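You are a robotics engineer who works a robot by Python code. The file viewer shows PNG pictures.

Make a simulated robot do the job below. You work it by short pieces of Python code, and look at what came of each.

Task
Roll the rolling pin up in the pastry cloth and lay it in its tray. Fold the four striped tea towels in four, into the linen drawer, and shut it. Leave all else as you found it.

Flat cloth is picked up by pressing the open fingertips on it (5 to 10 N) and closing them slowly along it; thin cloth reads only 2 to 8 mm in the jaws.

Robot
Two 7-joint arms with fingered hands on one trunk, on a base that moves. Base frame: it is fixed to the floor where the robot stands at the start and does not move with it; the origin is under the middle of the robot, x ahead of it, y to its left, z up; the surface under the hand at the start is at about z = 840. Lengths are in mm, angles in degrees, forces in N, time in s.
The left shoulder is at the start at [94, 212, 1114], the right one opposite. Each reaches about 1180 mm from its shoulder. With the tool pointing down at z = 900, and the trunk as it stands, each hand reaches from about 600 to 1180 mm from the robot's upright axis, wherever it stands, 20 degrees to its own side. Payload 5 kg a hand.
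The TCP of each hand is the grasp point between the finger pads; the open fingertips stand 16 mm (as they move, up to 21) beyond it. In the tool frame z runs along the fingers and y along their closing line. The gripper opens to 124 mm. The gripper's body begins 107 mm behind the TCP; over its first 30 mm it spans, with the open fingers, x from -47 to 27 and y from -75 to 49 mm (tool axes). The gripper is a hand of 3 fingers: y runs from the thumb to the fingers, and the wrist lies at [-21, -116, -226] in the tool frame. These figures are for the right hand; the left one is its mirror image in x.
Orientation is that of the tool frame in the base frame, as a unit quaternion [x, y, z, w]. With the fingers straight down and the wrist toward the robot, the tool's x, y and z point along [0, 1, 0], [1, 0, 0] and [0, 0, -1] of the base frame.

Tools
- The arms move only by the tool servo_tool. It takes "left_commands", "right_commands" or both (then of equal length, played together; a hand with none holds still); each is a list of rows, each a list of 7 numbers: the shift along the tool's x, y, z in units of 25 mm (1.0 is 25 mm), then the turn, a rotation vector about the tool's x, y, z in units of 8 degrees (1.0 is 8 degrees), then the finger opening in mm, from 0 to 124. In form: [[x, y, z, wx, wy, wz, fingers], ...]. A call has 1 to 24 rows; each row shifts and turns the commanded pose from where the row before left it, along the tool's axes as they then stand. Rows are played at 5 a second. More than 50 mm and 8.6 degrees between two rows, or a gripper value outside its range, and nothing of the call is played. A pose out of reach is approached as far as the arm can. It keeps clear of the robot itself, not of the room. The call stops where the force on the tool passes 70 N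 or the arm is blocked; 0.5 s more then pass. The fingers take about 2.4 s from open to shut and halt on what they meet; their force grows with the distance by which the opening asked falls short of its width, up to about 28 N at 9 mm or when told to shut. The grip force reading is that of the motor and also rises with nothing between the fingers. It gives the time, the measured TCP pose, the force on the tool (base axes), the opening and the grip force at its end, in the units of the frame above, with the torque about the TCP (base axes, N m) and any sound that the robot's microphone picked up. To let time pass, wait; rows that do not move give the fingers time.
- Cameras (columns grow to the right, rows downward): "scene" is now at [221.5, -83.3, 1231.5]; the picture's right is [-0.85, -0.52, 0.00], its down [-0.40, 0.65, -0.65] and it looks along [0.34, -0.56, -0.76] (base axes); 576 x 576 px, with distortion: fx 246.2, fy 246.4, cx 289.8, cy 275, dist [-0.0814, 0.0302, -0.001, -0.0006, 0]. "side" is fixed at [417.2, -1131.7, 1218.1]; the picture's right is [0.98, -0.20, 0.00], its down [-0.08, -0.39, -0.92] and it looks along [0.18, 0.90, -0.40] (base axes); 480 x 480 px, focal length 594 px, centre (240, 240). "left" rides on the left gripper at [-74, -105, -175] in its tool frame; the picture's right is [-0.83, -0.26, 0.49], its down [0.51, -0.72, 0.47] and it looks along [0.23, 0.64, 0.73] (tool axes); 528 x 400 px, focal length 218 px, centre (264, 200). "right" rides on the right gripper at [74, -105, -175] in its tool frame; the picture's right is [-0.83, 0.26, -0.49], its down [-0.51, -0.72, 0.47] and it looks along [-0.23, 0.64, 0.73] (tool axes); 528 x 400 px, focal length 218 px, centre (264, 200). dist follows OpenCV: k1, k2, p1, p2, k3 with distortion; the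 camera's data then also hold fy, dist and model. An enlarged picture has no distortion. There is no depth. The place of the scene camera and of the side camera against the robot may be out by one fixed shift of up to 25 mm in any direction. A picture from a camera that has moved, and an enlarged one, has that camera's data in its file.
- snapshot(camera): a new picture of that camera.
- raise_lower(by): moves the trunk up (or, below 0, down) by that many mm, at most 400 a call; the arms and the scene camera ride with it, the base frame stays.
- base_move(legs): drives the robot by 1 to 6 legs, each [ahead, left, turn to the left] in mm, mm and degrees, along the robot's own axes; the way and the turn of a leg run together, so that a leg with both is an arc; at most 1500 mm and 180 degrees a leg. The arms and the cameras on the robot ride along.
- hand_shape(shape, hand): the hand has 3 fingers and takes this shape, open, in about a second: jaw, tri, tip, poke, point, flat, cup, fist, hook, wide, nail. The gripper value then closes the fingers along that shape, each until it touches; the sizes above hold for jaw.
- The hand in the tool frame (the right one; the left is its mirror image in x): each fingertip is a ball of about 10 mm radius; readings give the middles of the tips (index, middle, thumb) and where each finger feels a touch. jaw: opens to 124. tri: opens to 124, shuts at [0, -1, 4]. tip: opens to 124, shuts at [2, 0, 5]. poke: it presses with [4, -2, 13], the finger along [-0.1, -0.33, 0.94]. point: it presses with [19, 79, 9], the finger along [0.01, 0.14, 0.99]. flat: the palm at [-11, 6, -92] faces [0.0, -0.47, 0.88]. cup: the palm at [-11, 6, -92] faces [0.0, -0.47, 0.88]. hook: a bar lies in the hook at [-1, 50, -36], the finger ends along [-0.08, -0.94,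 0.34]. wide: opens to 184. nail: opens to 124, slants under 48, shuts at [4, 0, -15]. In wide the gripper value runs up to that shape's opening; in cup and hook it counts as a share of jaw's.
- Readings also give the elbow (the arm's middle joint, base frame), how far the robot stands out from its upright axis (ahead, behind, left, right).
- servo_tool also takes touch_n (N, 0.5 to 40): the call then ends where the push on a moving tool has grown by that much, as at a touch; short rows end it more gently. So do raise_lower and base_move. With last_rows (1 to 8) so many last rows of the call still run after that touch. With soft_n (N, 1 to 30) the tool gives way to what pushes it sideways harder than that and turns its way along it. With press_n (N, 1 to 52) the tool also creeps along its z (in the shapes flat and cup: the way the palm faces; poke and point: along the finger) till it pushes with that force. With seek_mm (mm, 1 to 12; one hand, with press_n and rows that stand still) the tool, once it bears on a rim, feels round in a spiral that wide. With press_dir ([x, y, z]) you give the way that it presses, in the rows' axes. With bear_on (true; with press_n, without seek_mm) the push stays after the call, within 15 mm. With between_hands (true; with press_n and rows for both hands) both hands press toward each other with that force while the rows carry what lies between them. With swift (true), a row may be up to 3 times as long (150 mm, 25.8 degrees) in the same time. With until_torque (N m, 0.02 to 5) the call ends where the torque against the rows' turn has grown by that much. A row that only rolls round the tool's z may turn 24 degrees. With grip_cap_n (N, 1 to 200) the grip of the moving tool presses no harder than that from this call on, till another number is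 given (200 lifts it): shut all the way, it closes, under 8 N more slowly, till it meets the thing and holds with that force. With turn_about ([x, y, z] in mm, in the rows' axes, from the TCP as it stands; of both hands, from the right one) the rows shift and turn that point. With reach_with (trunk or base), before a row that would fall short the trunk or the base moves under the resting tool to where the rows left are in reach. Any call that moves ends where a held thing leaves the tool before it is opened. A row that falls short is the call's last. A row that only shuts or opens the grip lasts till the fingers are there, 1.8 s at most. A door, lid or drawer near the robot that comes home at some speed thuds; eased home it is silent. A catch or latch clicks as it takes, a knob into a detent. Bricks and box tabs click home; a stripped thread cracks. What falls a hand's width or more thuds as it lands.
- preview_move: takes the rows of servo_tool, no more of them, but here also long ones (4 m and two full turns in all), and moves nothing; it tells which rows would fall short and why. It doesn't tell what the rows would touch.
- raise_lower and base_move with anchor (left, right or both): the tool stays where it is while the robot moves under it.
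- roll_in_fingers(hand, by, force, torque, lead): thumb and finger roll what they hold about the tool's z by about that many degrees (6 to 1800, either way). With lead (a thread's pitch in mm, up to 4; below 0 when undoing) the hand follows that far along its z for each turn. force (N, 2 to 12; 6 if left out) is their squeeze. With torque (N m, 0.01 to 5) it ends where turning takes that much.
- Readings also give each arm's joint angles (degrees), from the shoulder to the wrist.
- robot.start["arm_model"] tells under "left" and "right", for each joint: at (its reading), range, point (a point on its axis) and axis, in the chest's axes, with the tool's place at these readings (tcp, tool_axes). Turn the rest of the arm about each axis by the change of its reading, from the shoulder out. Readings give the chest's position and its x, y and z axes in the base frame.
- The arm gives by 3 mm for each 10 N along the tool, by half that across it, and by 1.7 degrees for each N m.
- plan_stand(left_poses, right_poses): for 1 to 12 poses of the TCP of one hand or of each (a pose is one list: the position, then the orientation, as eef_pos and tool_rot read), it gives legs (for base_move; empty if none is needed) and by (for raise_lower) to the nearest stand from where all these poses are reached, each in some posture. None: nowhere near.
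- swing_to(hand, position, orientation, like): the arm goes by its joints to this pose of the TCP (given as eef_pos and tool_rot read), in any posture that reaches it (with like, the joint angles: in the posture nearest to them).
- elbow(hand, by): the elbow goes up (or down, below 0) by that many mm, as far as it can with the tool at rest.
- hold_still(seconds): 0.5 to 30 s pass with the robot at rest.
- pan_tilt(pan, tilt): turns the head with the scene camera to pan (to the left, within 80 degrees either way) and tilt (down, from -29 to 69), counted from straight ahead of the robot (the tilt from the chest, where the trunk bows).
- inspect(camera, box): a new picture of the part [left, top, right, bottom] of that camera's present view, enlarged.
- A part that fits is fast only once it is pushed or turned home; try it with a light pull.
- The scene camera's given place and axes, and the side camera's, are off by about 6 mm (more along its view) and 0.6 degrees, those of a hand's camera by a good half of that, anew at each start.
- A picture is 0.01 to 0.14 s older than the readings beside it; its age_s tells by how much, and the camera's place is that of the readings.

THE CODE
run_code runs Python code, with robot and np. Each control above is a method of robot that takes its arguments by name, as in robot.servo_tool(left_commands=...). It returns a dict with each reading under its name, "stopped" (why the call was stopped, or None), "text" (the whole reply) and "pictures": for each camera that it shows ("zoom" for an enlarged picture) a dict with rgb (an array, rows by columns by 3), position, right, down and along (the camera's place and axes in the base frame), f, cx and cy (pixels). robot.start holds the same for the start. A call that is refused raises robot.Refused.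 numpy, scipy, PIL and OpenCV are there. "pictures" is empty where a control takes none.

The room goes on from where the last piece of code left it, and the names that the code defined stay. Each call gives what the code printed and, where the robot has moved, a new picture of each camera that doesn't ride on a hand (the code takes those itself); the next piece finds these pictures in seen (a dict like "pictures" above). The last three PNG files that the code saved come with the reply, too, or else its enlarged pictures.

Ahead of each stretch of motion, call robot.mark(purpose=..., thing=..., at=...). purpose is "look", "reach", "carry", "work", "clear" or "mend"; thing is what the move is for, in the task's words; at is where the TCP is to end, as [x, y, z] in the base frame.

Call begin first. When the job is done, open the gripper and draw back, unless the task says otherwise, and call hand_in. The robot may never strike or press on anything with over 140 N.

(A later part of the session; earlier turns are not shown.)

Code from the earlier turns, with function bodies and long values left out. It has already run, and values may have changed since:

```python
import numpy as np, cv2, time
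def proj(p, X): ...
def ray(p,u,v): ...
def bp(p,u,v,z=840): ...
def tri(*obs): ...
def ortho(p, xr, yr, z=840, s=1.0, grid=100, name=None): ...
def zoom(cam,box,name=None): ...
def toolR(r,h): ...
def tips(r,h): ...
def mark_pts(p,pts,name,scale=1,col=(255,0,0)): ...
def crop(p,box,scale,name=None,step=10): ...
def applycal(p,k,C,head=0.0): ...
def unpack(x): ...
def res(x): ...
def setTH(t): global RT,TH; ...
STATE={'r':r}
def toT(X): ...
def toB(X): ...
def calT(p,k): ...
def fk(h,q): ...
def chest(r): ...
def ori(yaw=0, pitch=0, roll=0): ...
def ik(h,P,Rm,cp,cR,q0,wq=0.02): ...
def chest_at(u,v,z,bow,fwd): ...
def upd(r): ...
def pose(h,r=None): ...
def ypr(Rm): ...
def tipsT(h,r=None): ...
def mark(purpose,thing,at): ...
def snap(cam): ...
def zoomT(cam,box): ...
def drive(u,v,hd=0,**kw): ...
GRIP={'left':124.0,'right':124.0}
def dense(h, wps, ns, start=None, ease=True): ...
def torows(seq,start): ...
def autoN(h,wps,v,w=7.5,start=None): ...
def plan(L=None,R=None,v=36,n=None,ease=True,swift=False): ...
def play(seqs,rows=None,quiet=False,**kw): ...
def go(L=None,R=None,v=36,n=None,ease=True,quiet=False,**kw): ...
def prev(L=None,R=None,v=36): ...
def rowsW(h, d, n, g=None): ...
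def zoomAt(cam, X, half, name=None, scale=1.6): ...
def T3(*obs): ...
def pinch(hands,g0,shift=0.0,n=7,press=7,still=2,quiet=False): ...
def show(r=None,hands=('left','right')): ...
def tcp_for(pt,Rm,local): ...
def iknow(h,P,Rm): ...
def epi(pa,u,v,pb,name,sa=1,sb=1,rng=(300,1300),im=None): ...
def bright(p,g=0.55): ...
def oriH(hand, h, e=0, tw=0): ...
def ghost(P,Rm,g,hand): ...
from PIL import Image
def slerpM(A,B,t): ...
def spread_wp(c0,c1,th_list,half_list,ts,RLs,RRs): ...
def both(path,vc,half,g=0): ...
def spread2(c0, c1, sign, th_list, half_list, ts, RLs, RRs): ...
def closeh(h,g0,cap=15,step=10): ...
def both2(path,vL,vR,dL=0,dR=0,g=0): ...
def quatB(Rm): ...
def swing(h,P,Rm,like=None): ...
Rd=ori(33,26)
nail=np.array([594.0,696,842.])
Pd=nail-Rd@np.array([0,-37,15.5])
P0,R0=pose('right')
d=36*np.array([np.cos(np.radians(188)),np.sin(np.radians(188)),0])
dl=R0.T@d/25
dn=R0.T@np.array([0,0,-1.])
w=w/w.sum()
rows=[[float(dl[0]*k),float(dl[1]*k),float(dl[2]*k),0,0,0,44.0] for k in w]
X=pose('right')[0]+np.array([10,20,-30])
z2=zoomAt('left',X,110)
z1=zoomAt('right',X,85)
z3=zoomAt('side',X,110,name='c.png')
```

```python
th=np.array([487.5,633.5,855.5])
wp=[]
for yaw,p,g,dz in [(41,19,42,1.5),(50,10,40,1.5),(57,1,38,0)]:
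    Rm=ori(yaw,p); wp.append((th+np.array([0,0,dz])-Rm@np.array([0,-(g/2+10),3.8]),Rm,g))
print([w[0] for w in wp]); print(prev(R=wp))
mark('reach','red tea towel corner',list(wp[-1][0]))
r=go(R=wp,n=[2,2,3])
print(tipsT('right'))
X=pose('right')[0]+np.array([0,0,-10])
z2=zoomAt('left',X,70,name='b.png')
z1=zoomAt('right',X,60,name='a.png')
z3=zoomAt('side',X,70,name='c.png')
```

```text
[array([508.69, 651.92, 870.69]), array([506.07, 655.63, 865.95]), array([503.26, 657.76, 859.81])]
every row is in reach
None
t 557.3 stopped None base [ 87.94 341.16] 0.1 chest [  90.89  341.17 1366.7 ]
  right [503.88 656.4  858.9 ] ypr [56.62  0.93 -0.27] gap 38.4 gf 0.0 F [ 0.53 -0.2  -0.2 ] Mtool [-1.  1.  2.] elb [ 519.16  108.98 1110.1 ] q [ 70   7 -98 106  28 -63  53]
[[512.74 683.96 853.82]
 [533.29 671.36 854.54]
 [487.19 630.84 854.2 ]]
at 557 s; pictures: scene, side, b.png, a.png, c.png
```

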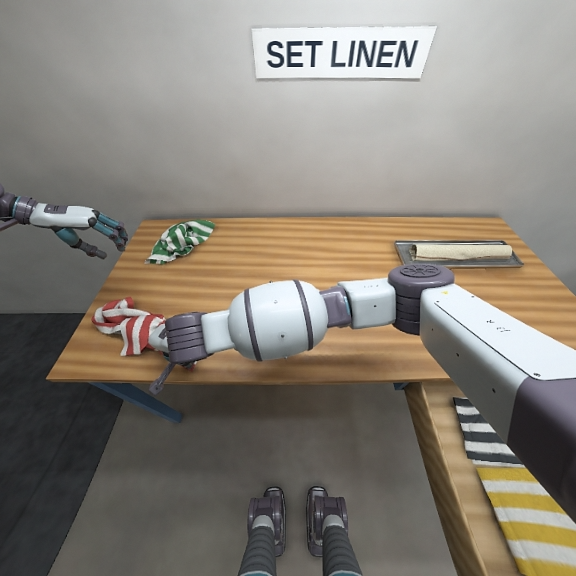

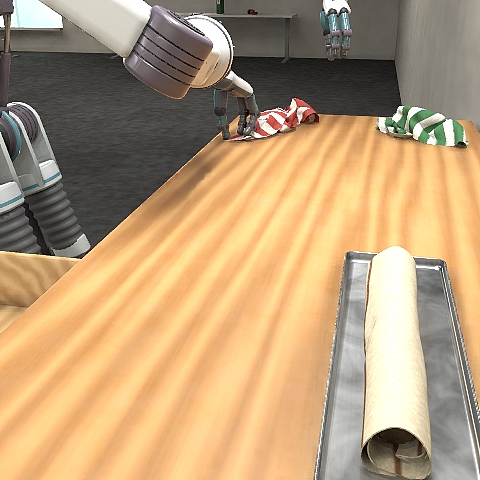

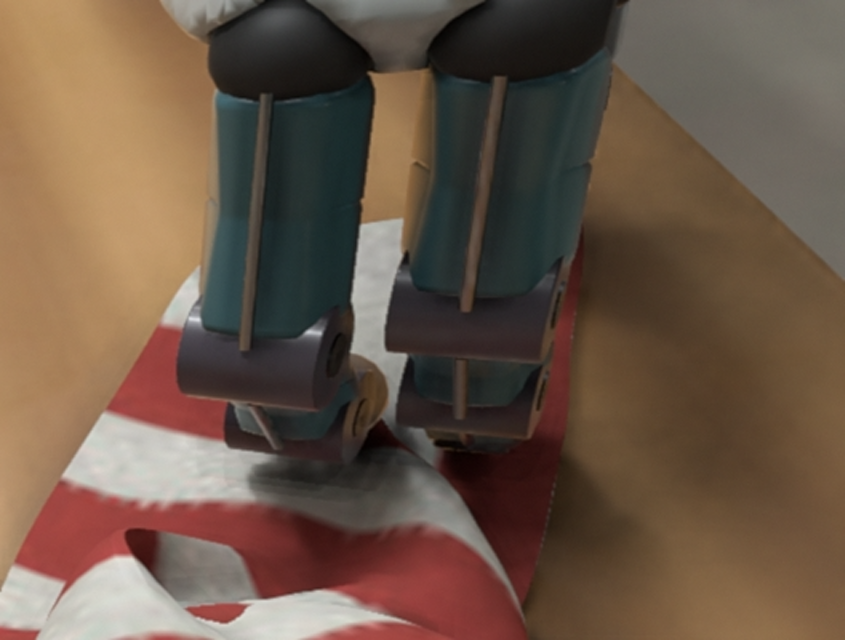

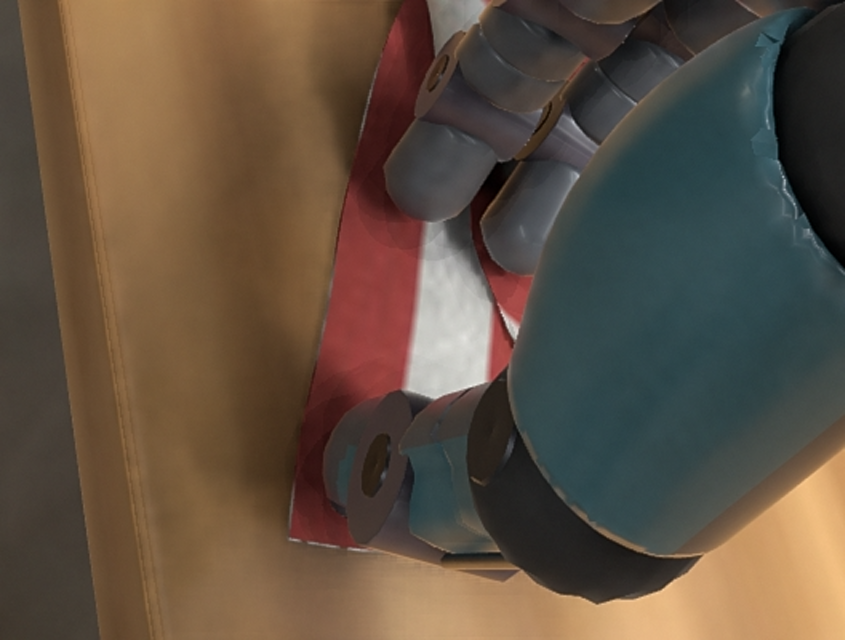

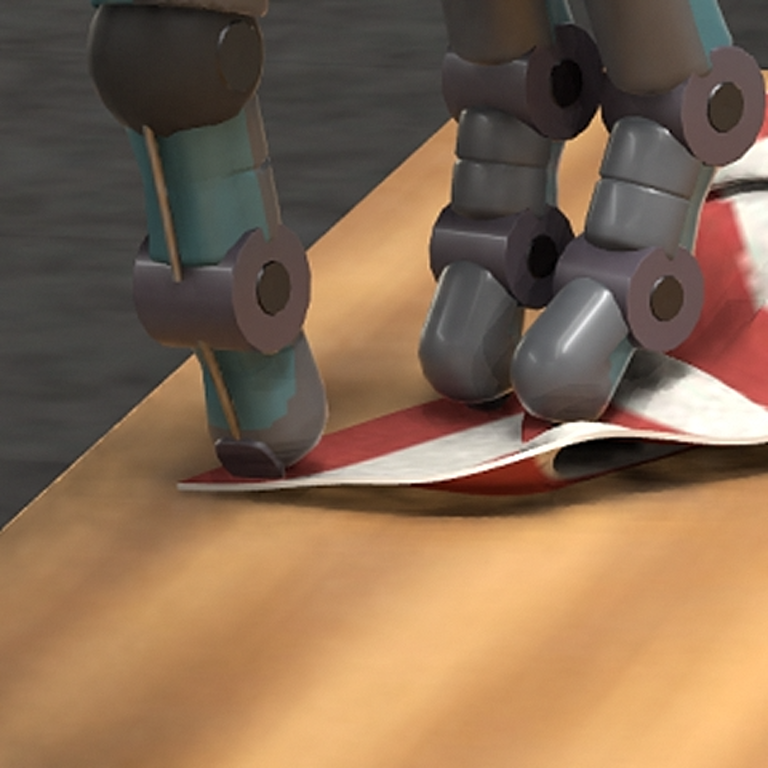

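```python
mark('reach','red tea towel corner',[503,657,856])
r=go(R=[(np.array([503.3,657.5,857.5]),ori(57,0.5,-4),38)],n=[1],quiet=True)
r=pinch(['right'],38,n=7,press=7,still=2)
print(STATE['r']['right_fingertips'])
X=pose('right')[0]+np.array([0,0,-5])
z1=zoomAt('right',X,60,name='a.png')
z3=zoomAt('side',X,70,name='c.png')
```

```text
t 561.6 stopped None base [ 87.94 341.16] 0.1 chest [  88.55  341.76 1368.  ]
  right [503.57 658.34 856.4 ] ypr [57.    0.7  -3.93] gap 10.5 gf 15.3 F [ 1.26 -0.86  9.2 ] Mtool [-5.  3. -2.] elb [ 519.43  120.16 1111.2 ] q [ 70   6 -99 106  26 -66  53]
    left_mean force [-0.07, 0.16, -0.04]
    right_mean force [0.52, 0.03, 6.31]
[[9.3, 11.9, 3.3], [-15.9, 12.8, 2.9], [1.6, -5.5, 0.5]]
at 562 s; pictures: scene, side, a.png, c.png
```

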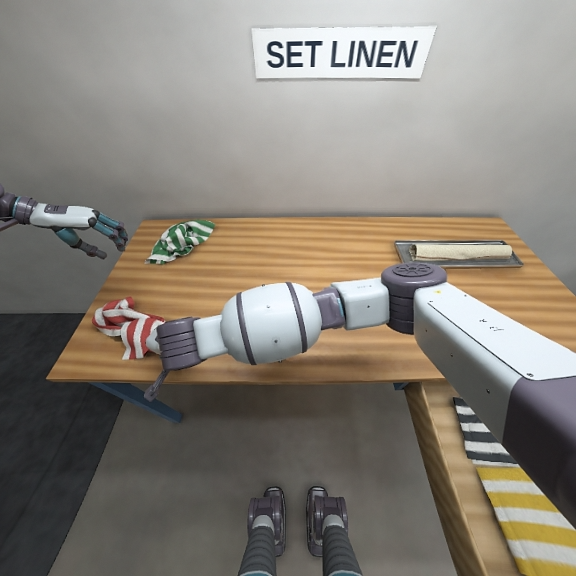

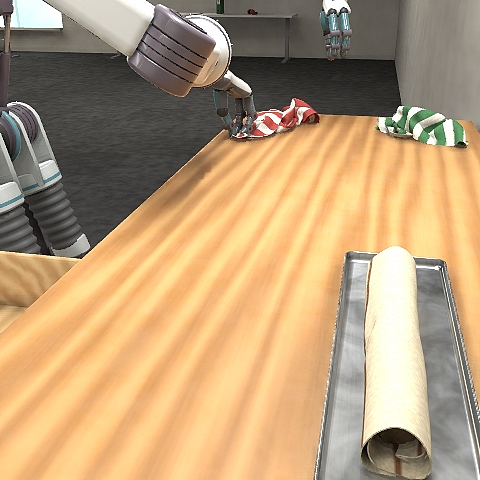

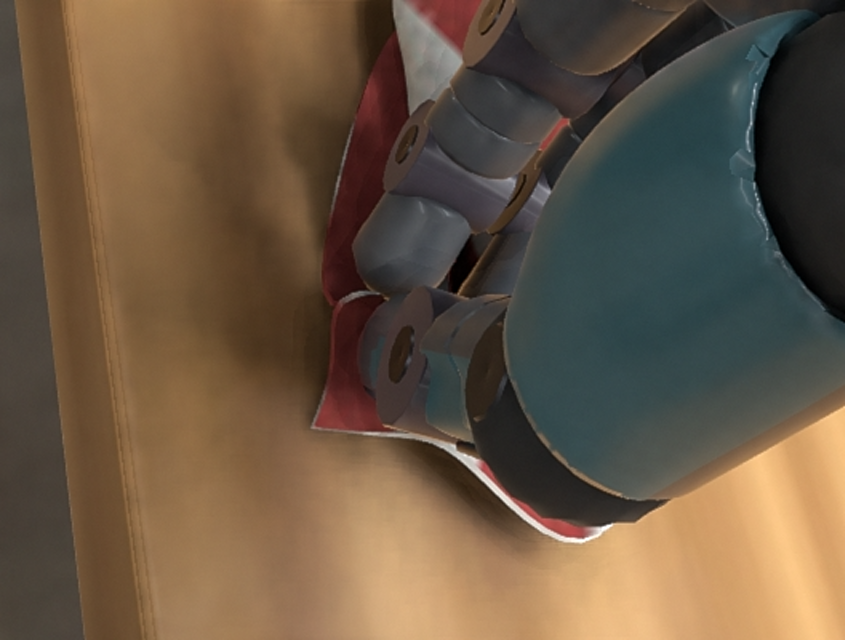

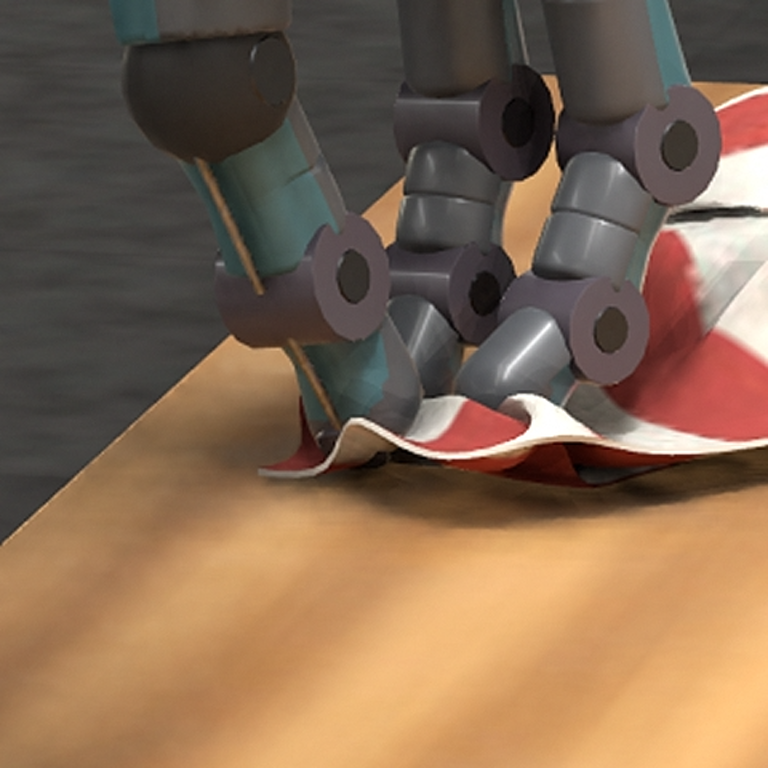

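```python
mark('work','red tea towel',[545,660,935])
r=go(R=[(np.array([506,659,875.]),ori(57,1,-4),0),(np.array([545,660,935.]),ori(55,6,-2),0)],n=[3,5])
print(STATE['r']['right_fingertips'])
X=pose('right')[0]+np.array([0,0,-15])
z1=zoomAt('right',X,60,name='a.png')
z3=zoomAt('side',X,70,name='c.png')
z2=zoomAt('left',X,70,name='b.png')
```

```text
t 563.7 stopped None base [ 87.94 341.16] 0.1 chest [  88.92  342.15 1368.1 ]
  right [543.42 660.53 930.3 ] ypr [55.05  5.58 -1.72] gap 2.5 gf 15.0 F [-0.76 -1.    0.4 ] Mtool [-3. -2.  2.] elb [ 533.87   96.59 1140.2 ] q [ 74   8 -93 109  28 -66  53]
[[8.5, 9.3, 4.5], [-15.3, 8.4, 2.4], [-0.9, -3.8, 1.6]]
at 564 s; pictures: scene, side, a.png, c.png, b.png
```

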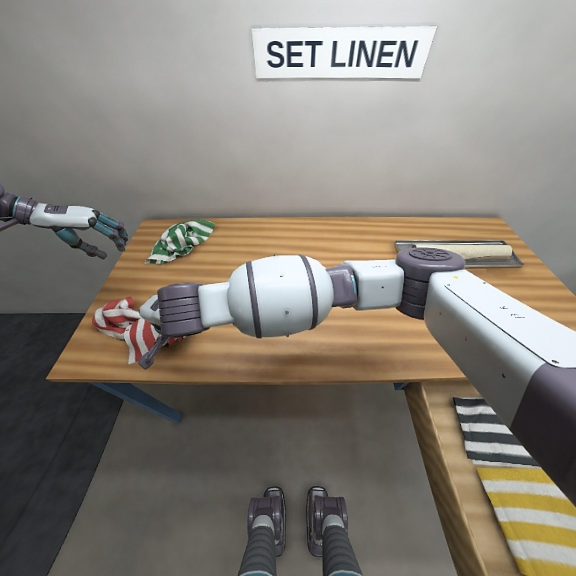

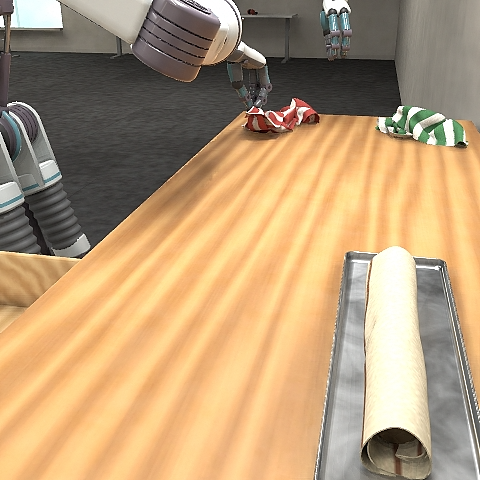

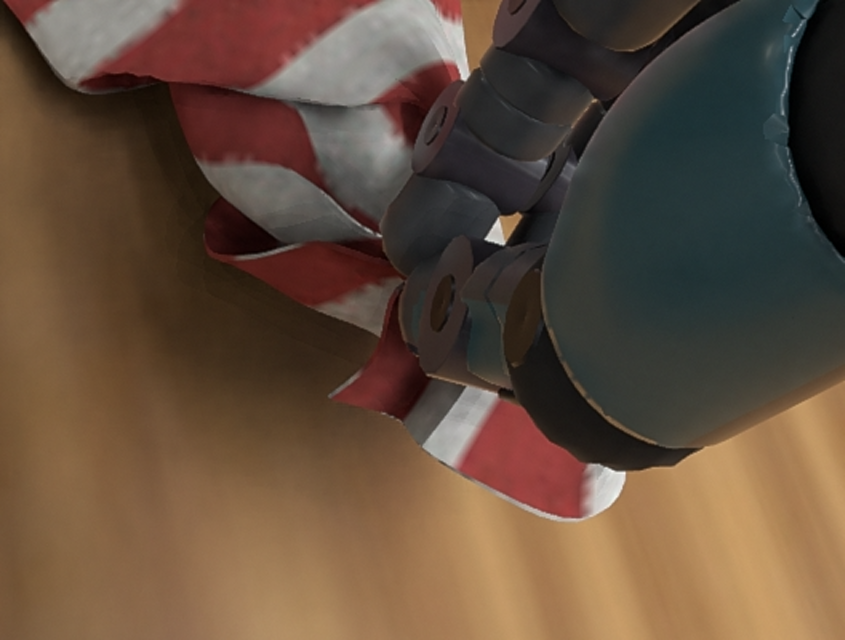

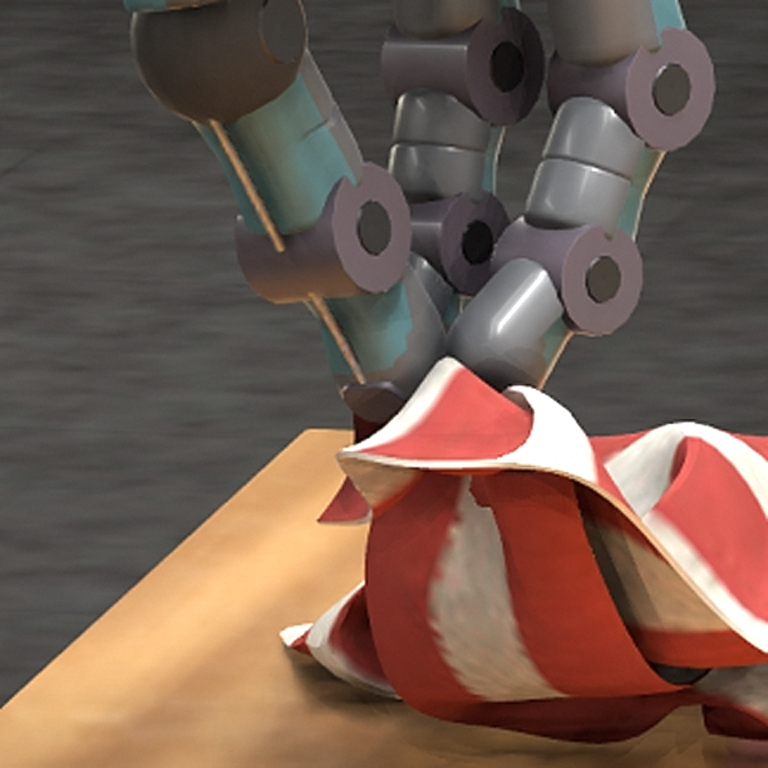

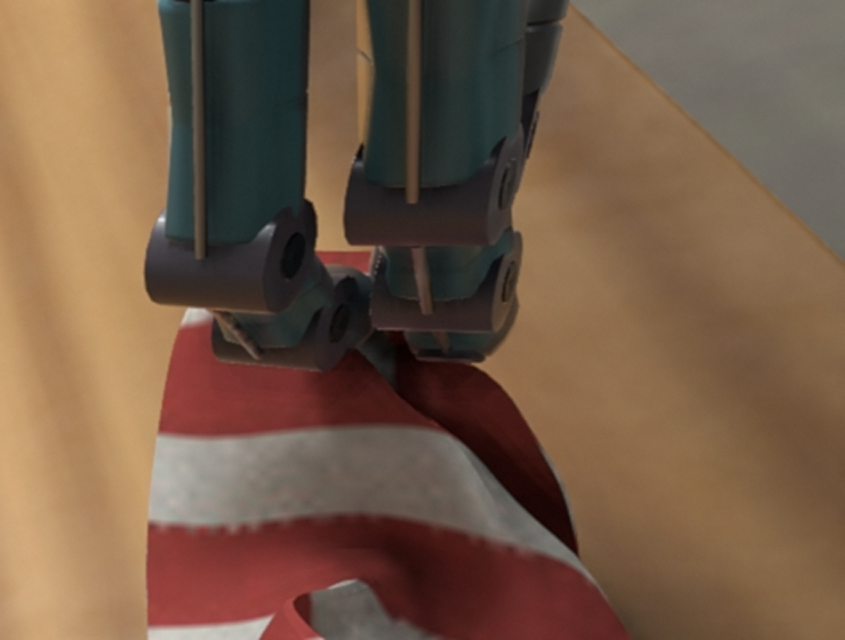

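```python
R=[(np.array([630,610,1080.]),ori(52,12,0),0),(np.array([710,470,1280.]),ori(48,22,0),0),(np.array([755,330,1430.]),ori(45,28,0),0)]
RLr=oriH('left',-75,-5)
L=[(np.array([737,859,1045.]),ori(-70,15),38),(np.array([742,800,1040.]),slerpM(ori(-70,15),RLr,0.35),36),(np.array([748,690,1020.]),slerpM(ori(-70,15),RLr,0.8),36)]
print(prev(L=L,R=R))
mark('work','red tea towel',[755,330,1430])
r=go(L=L,R=R,n=[8,8,8])
r=upd(robot.hold_still(seconds=1.5))
ps=snap('scene'); pl=snap('left'); pd=snap('side')
Image.fromarray(ps['rgb']).resize((1152,1152)).save('a.png')
Image.fromarray(pl['rgb']).resize((1056,800)).save('b.png')
Image.fromarray(pd['rgb']).resize((960,960)).save('c.png')
```

```text
every row is in reach
None
t 567.1 stopped stopped in row 15 (right hand): the held thing left the tool; the commanded pose is now the measured one base [ 87.94 341.16] 0.1 chest [  90.82  342.56 1366.3 ]
  left [ 740.08  828.55 1041.7 ] ypr [-50.05  23.57 -20.31] gap 36.3 gf 0.1 F [-0.19 -0.3   0.1 ] Mtool [ 1. -4. -0.] elb [ 264.89  998.46 1282.8 ] q [ 70  73 -70  74 150 -65 -71]
  right [ 687.87  521.47 1213.2 ] ypr [49.02 18.75 -0.07] gap 0.0 gf 14.4 F [ 0.13 -0.05  0.  ] Mtool [-0. -1. -3.] elb [ 544.62  -63.03 1288.5 ] q [ 90  28 -74 119  49 -61  46]
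at 569 s; pictures: scene, side, a.png, b.png, c.png
```

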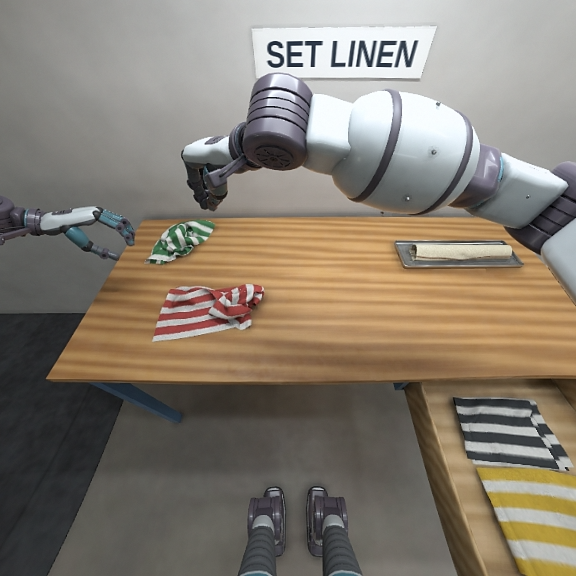

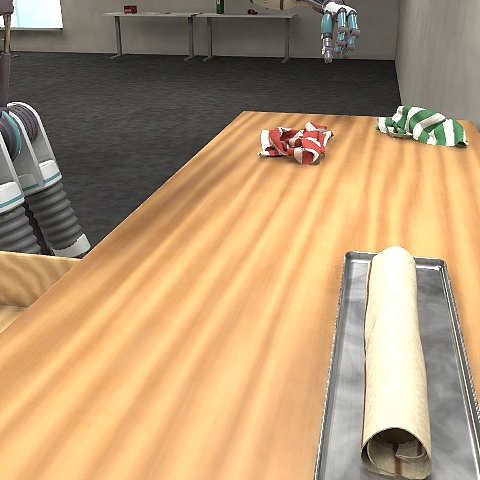

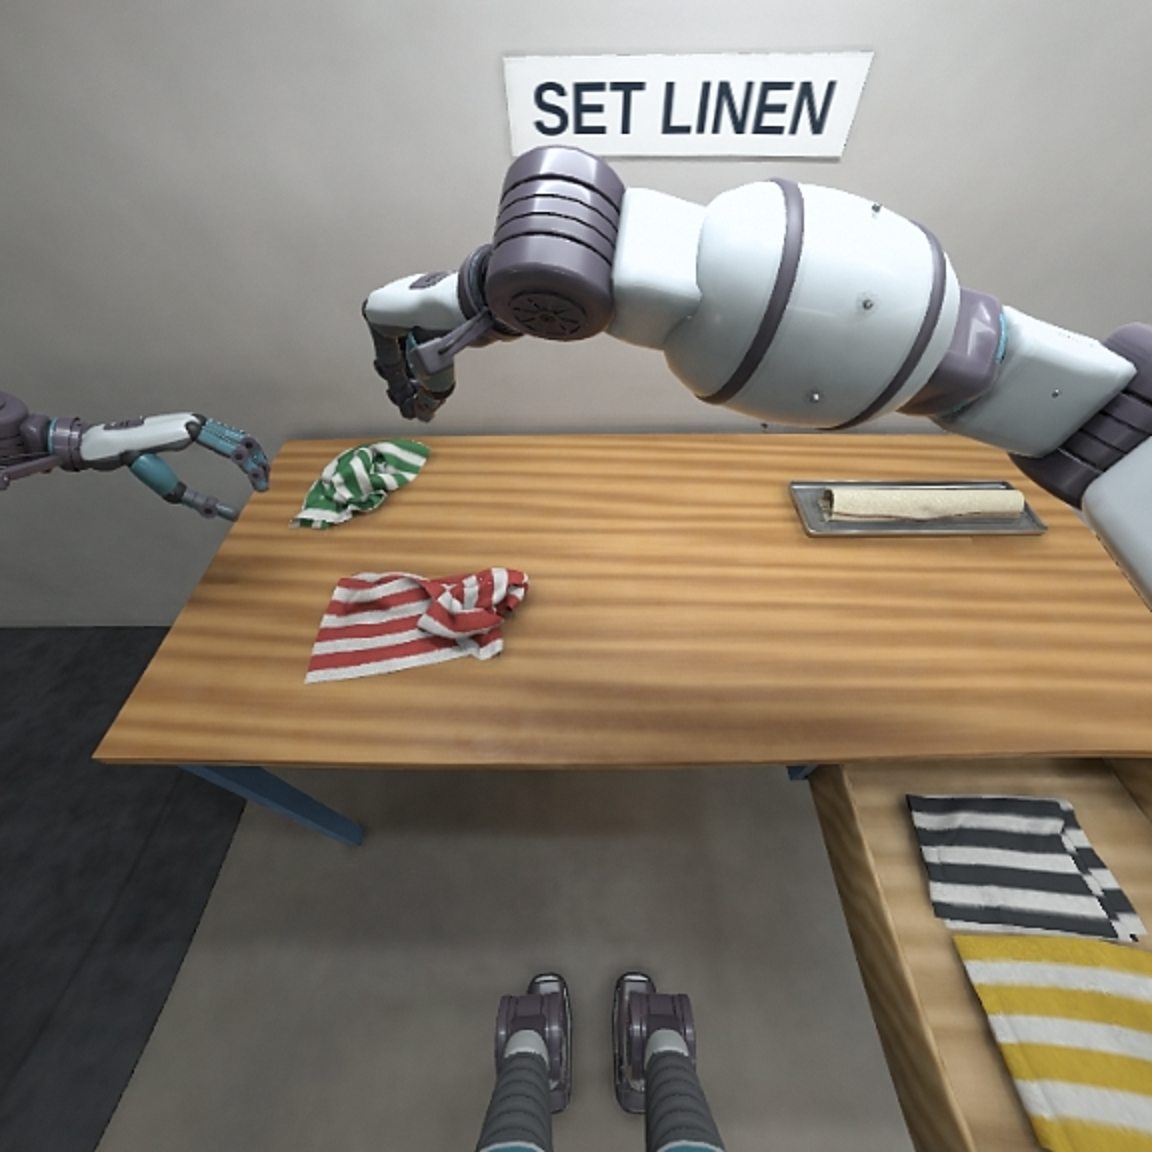

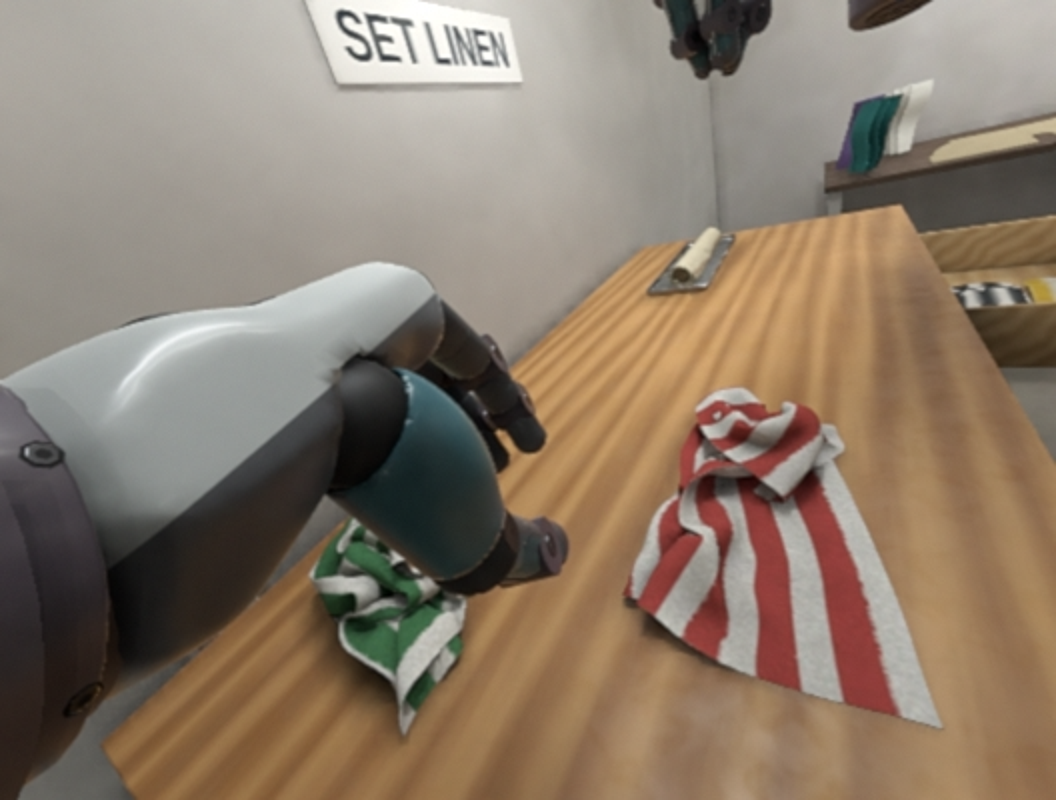

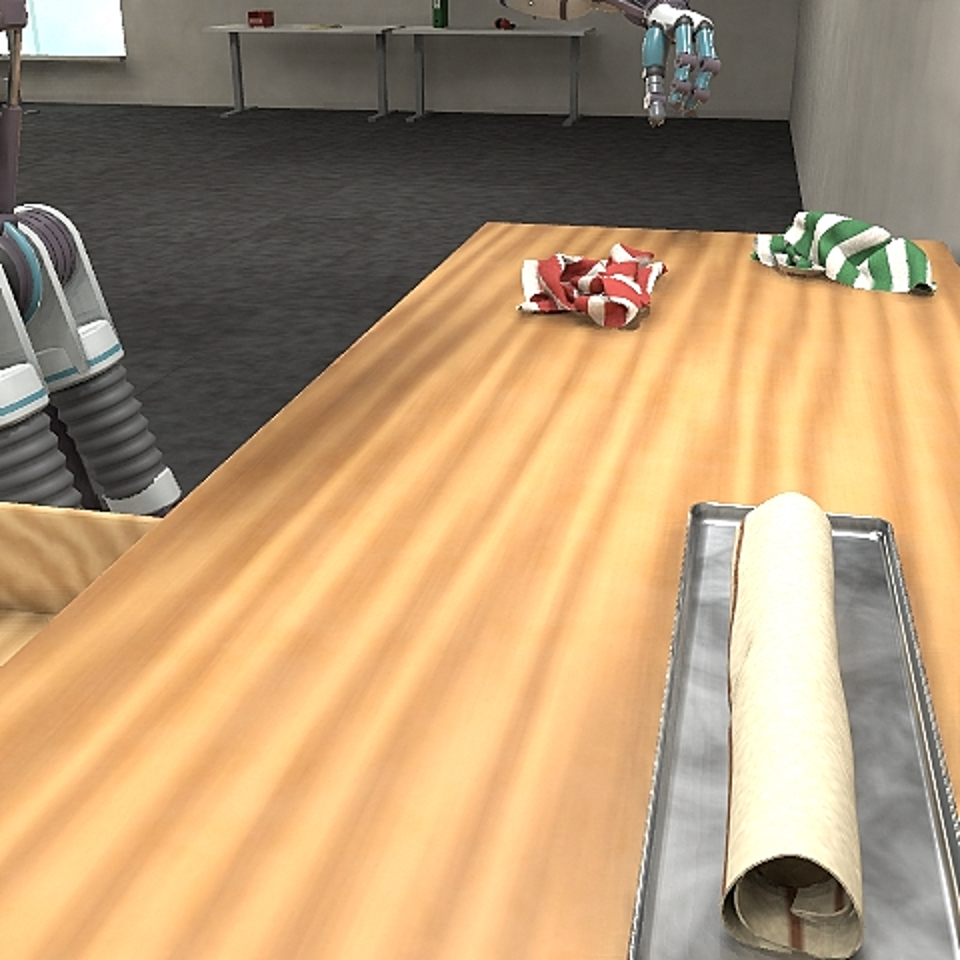

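```python
z1=zoomAt('scene',np.array([600,740,845.]),130)
o=ortho(z1,(520,720),(620,850),z=842,s=4,grid=20,name='a.png')
z2=zoomAt('left',np.array([590,760,845.]),90)
o=ortho(z2,(520,720),(620,850),z=842,s=4,grid=20,name='b.png')
iknow('left',np.array([605,755,857.]),ori(-38,0))
```

```text
left [605. 755. 857.] q [ 55.  82. -76. 111.  79. -26. -11.] err 0.0 elbow [ 184. 1023. 1297.] wrist [ 527.  843. 1082.]
at 569 s; pictures: a.png, b.png
```

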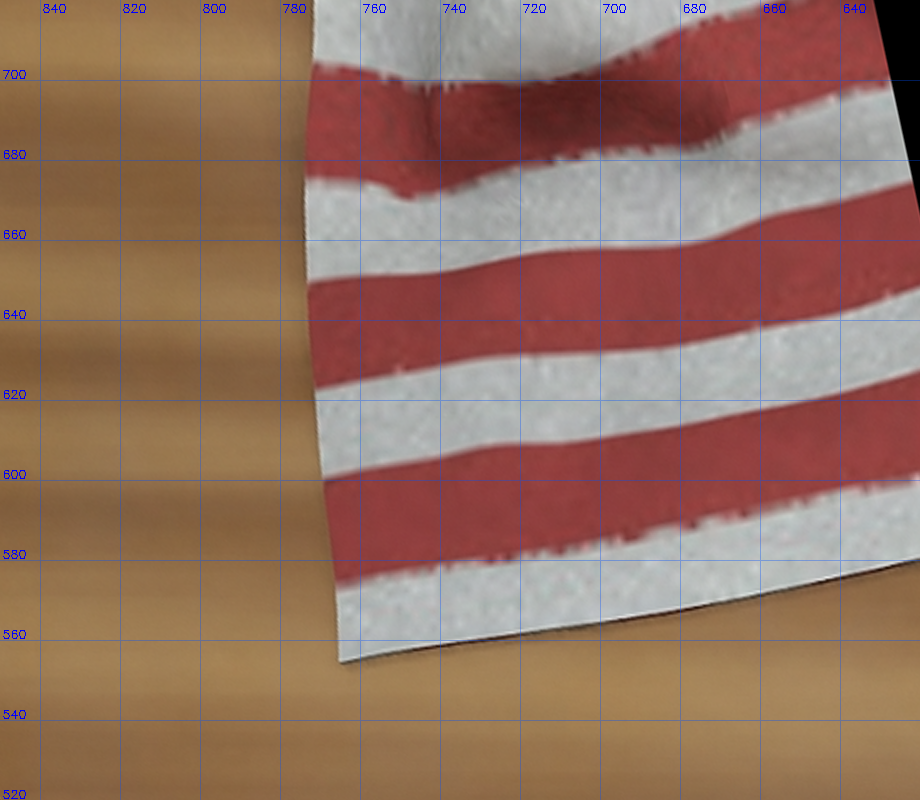

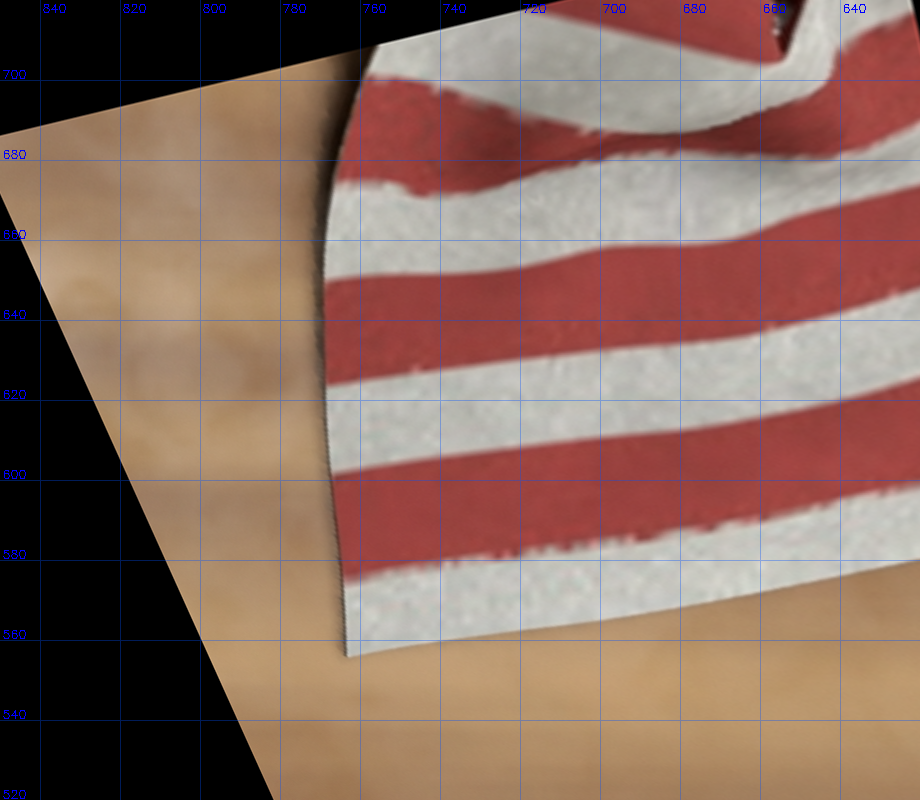

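```python
Pp=np.array([601.2,728.8,0])
L=[(np.array([650,775,960.]),ori(-42,8),58),(Pp+np.array([0,0,890.]),ori(-38,0.5),58),(Pp+np.array([0,0,861.]),ori(-38,0.5),58)]
RRr=oriH('right',70,-8); R0=pose('right')[1]
R=[(np.array([700,370,1150.]),slerpM(R0,RRr,0.45),20),(np.array([715,260,1050.]),slerpM(R0,RRr,0.85),36),(np.array([720,220,1010.]),RRr,36)]
print(prev(L=L,R=R))
mark('mend','red tea towel corner',list(Pp+np.array([0,0,857.])))
r=go(L=L,R=R,n=[6,4,3])
z1=zoomAt('left',Pp+np.array([0,0,850.]),70,name='a.png')
print(tipsT('left'))
```

```text
every row is in reach
None
t 572.7 stopped None base [ 87.94 341.16] 0.1 chest [  90.88  341.93 1366.8 ]
  left [600.96 727.97 861.9 ] ypr [-37.76   0.69  -0.06] gap 56.1 gf 0.1 F [ 0.64 -0.7   1.  ] Mtool [-2. -1.  3.] elb [ 187.5  1025.74 1297.5 ] q [ 60  82 -82 114  71 -25  -2]
  right [ 722.58  219.04 1008.9 ] ypr [-20.03   0.03  81.97] gap 34.6 gf 0.2 F [0.25 0.66 0.1 ] Mtool [ 2. -2.  0.] elb [ 163.19 -194.43 1013.6 ] q [ 15  45 -26 115  24 -11 102]
[[626.25 697.5  857.98]
 [642.03 716.9  858.06]
 [570.27 751.61 857.03]]
at 573 s; pictures: scene, side, a.png
```

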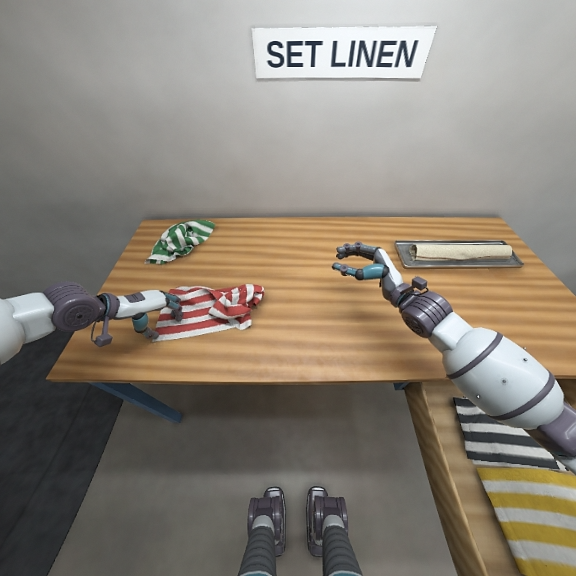

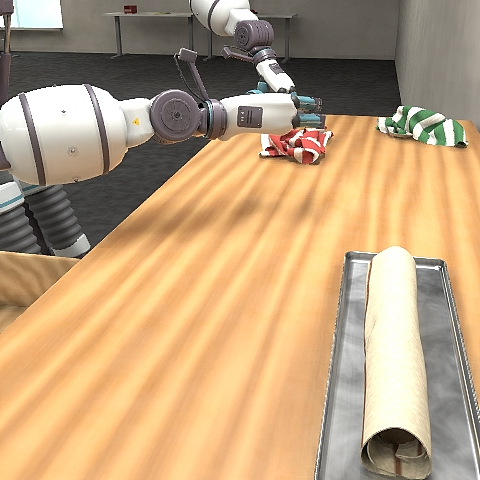

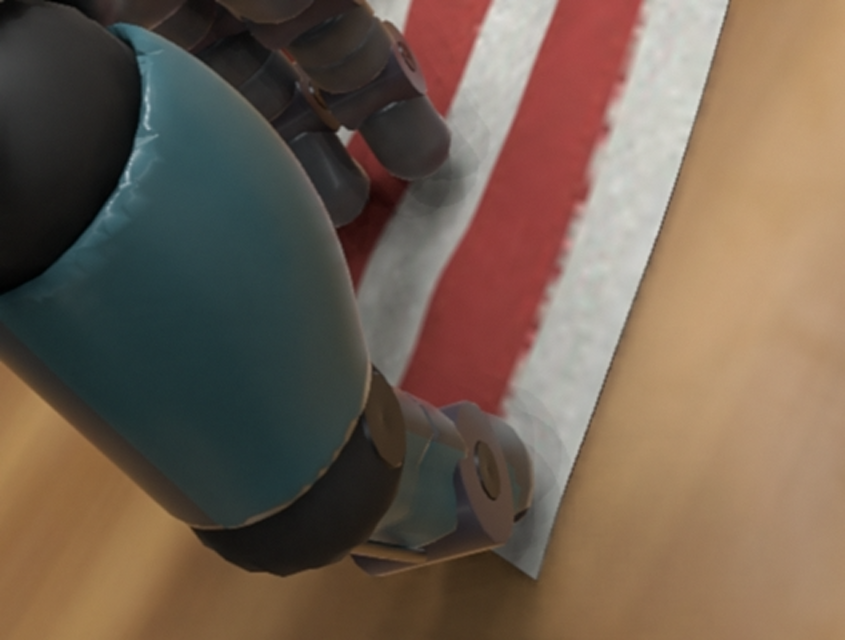

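```python
mark('mend','red tea towel corner',[601,728,856])
r=pinch(['left'],58,n=9,press=7,still=3)
print(STATE['r']['left_fingertips'])
X=pose('left')[0]+np.array([0,0,-3])
z1=zoomAt('left',X,60,name='a.png')
z2=zoomAt('scene',X,70,name='b.png')
```

```text
t 577.0 stopped None base [ 87.94 341.16] 0.1 chest [  90.38  341.59 1366.8 ]
  left [601.82 726.05 854.3 ] ypr [-37.65   1.08   0.08] gap 11.2 gf 15.1 F [1.75 0.01 8.  ] Mtool [-10.  -7.  -0.] elb [ 193.57 1021.22 1295.1 ] q [ 60  81 -82 114  71 -24  -2]
    left_mean force [0.33, -0.39, 5.49]
    left_touch [[-13.2, 13.3, 14.8], None, None]
    right_mean force [0.02, 0.02, -0.1]
[[-8.4, 12.9, 4.6], [16.4, 13.3, 2.5], [-1.6, -6.0, 0.7]]
at 577 s; pictures: scene, side, a.png, b.png
```

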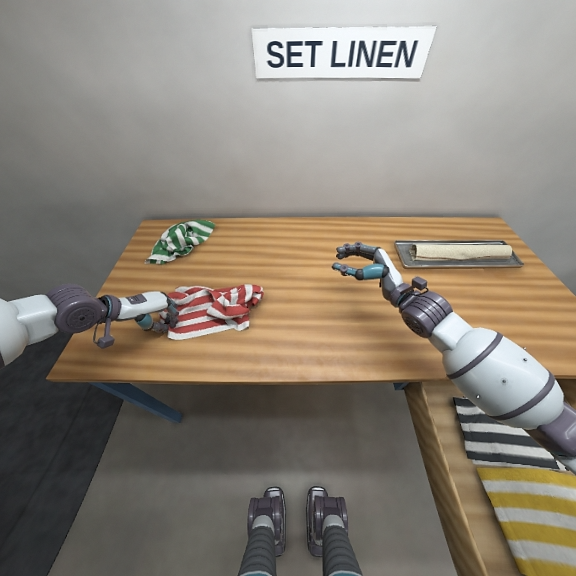

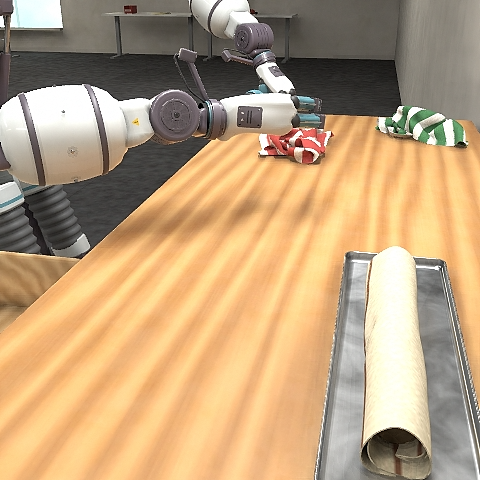

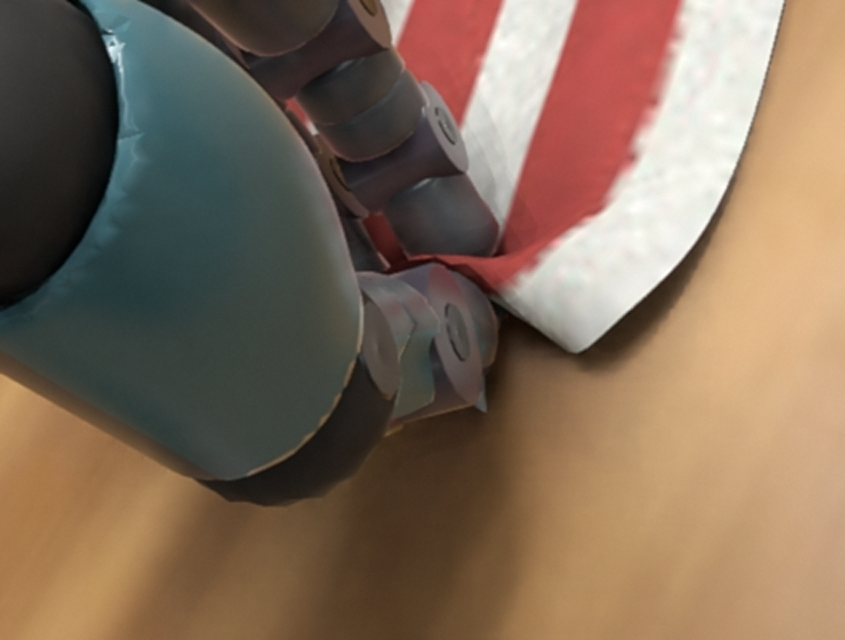

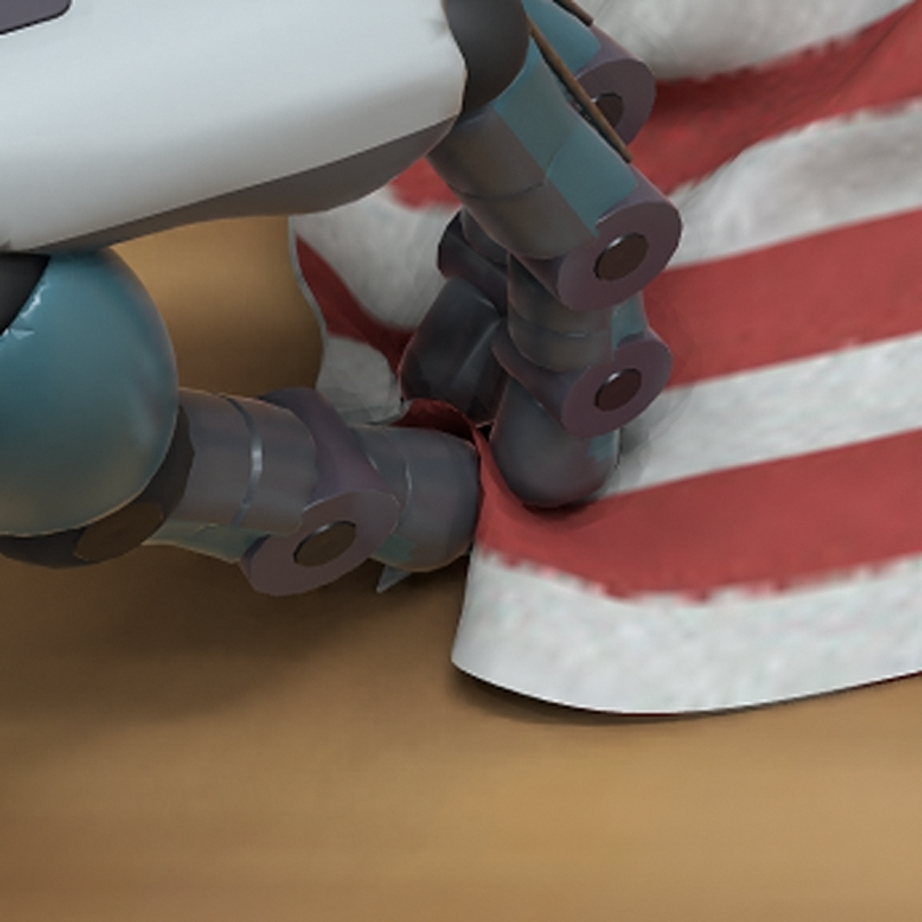

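```python
L=[(np.array([606,722,900.]),ori(-38,2),0),(np.array([660,630,1100.]),ori(-32,12),0),(np.array([720,510,1290.]),ori(-25,22),0),(np.array([755,430,1425.]),ori(-20,30),0)]
print(prev(L=L))
mark('work','red tea towel',[755,430,1425])
r=go(L=L,n=[3,7,7,6])
r=upd(robot.hold_still(seconds=1.5))
print(r['left_finger_gap'])
ps=snap('scene'); pr=snap('right'); pd=snap('side')
Image.fromarray(ps['rgb']).resize((1152,1152)).save('a.png')
Image.fromarray(pr['rgb']).resize((1056,800)).save('b.png')
Image.fromarray(pd['rgb']).resize((960,960)).save('c.png')
```

```text
every row is in reach
None
t 583.0 stopped None base [ 87.94 341.16] 0.1 chest [  90.49  342.08 1366.1 ]
  left [ 759.5   429.66 1417.9 ] ypr [-20.32  29.42   0.31] gap 5.6 gf 15.3 F [-0.09 -0.04 -0.4 ] Mtool [ 2. -1.  3.] elb [ 444.24  899.01 1362.9 ] q [ 98  50 -58 124  52 -73  52]
5.6
at 585 s; pictures: scene, side, a.png, b.png, c.png
```

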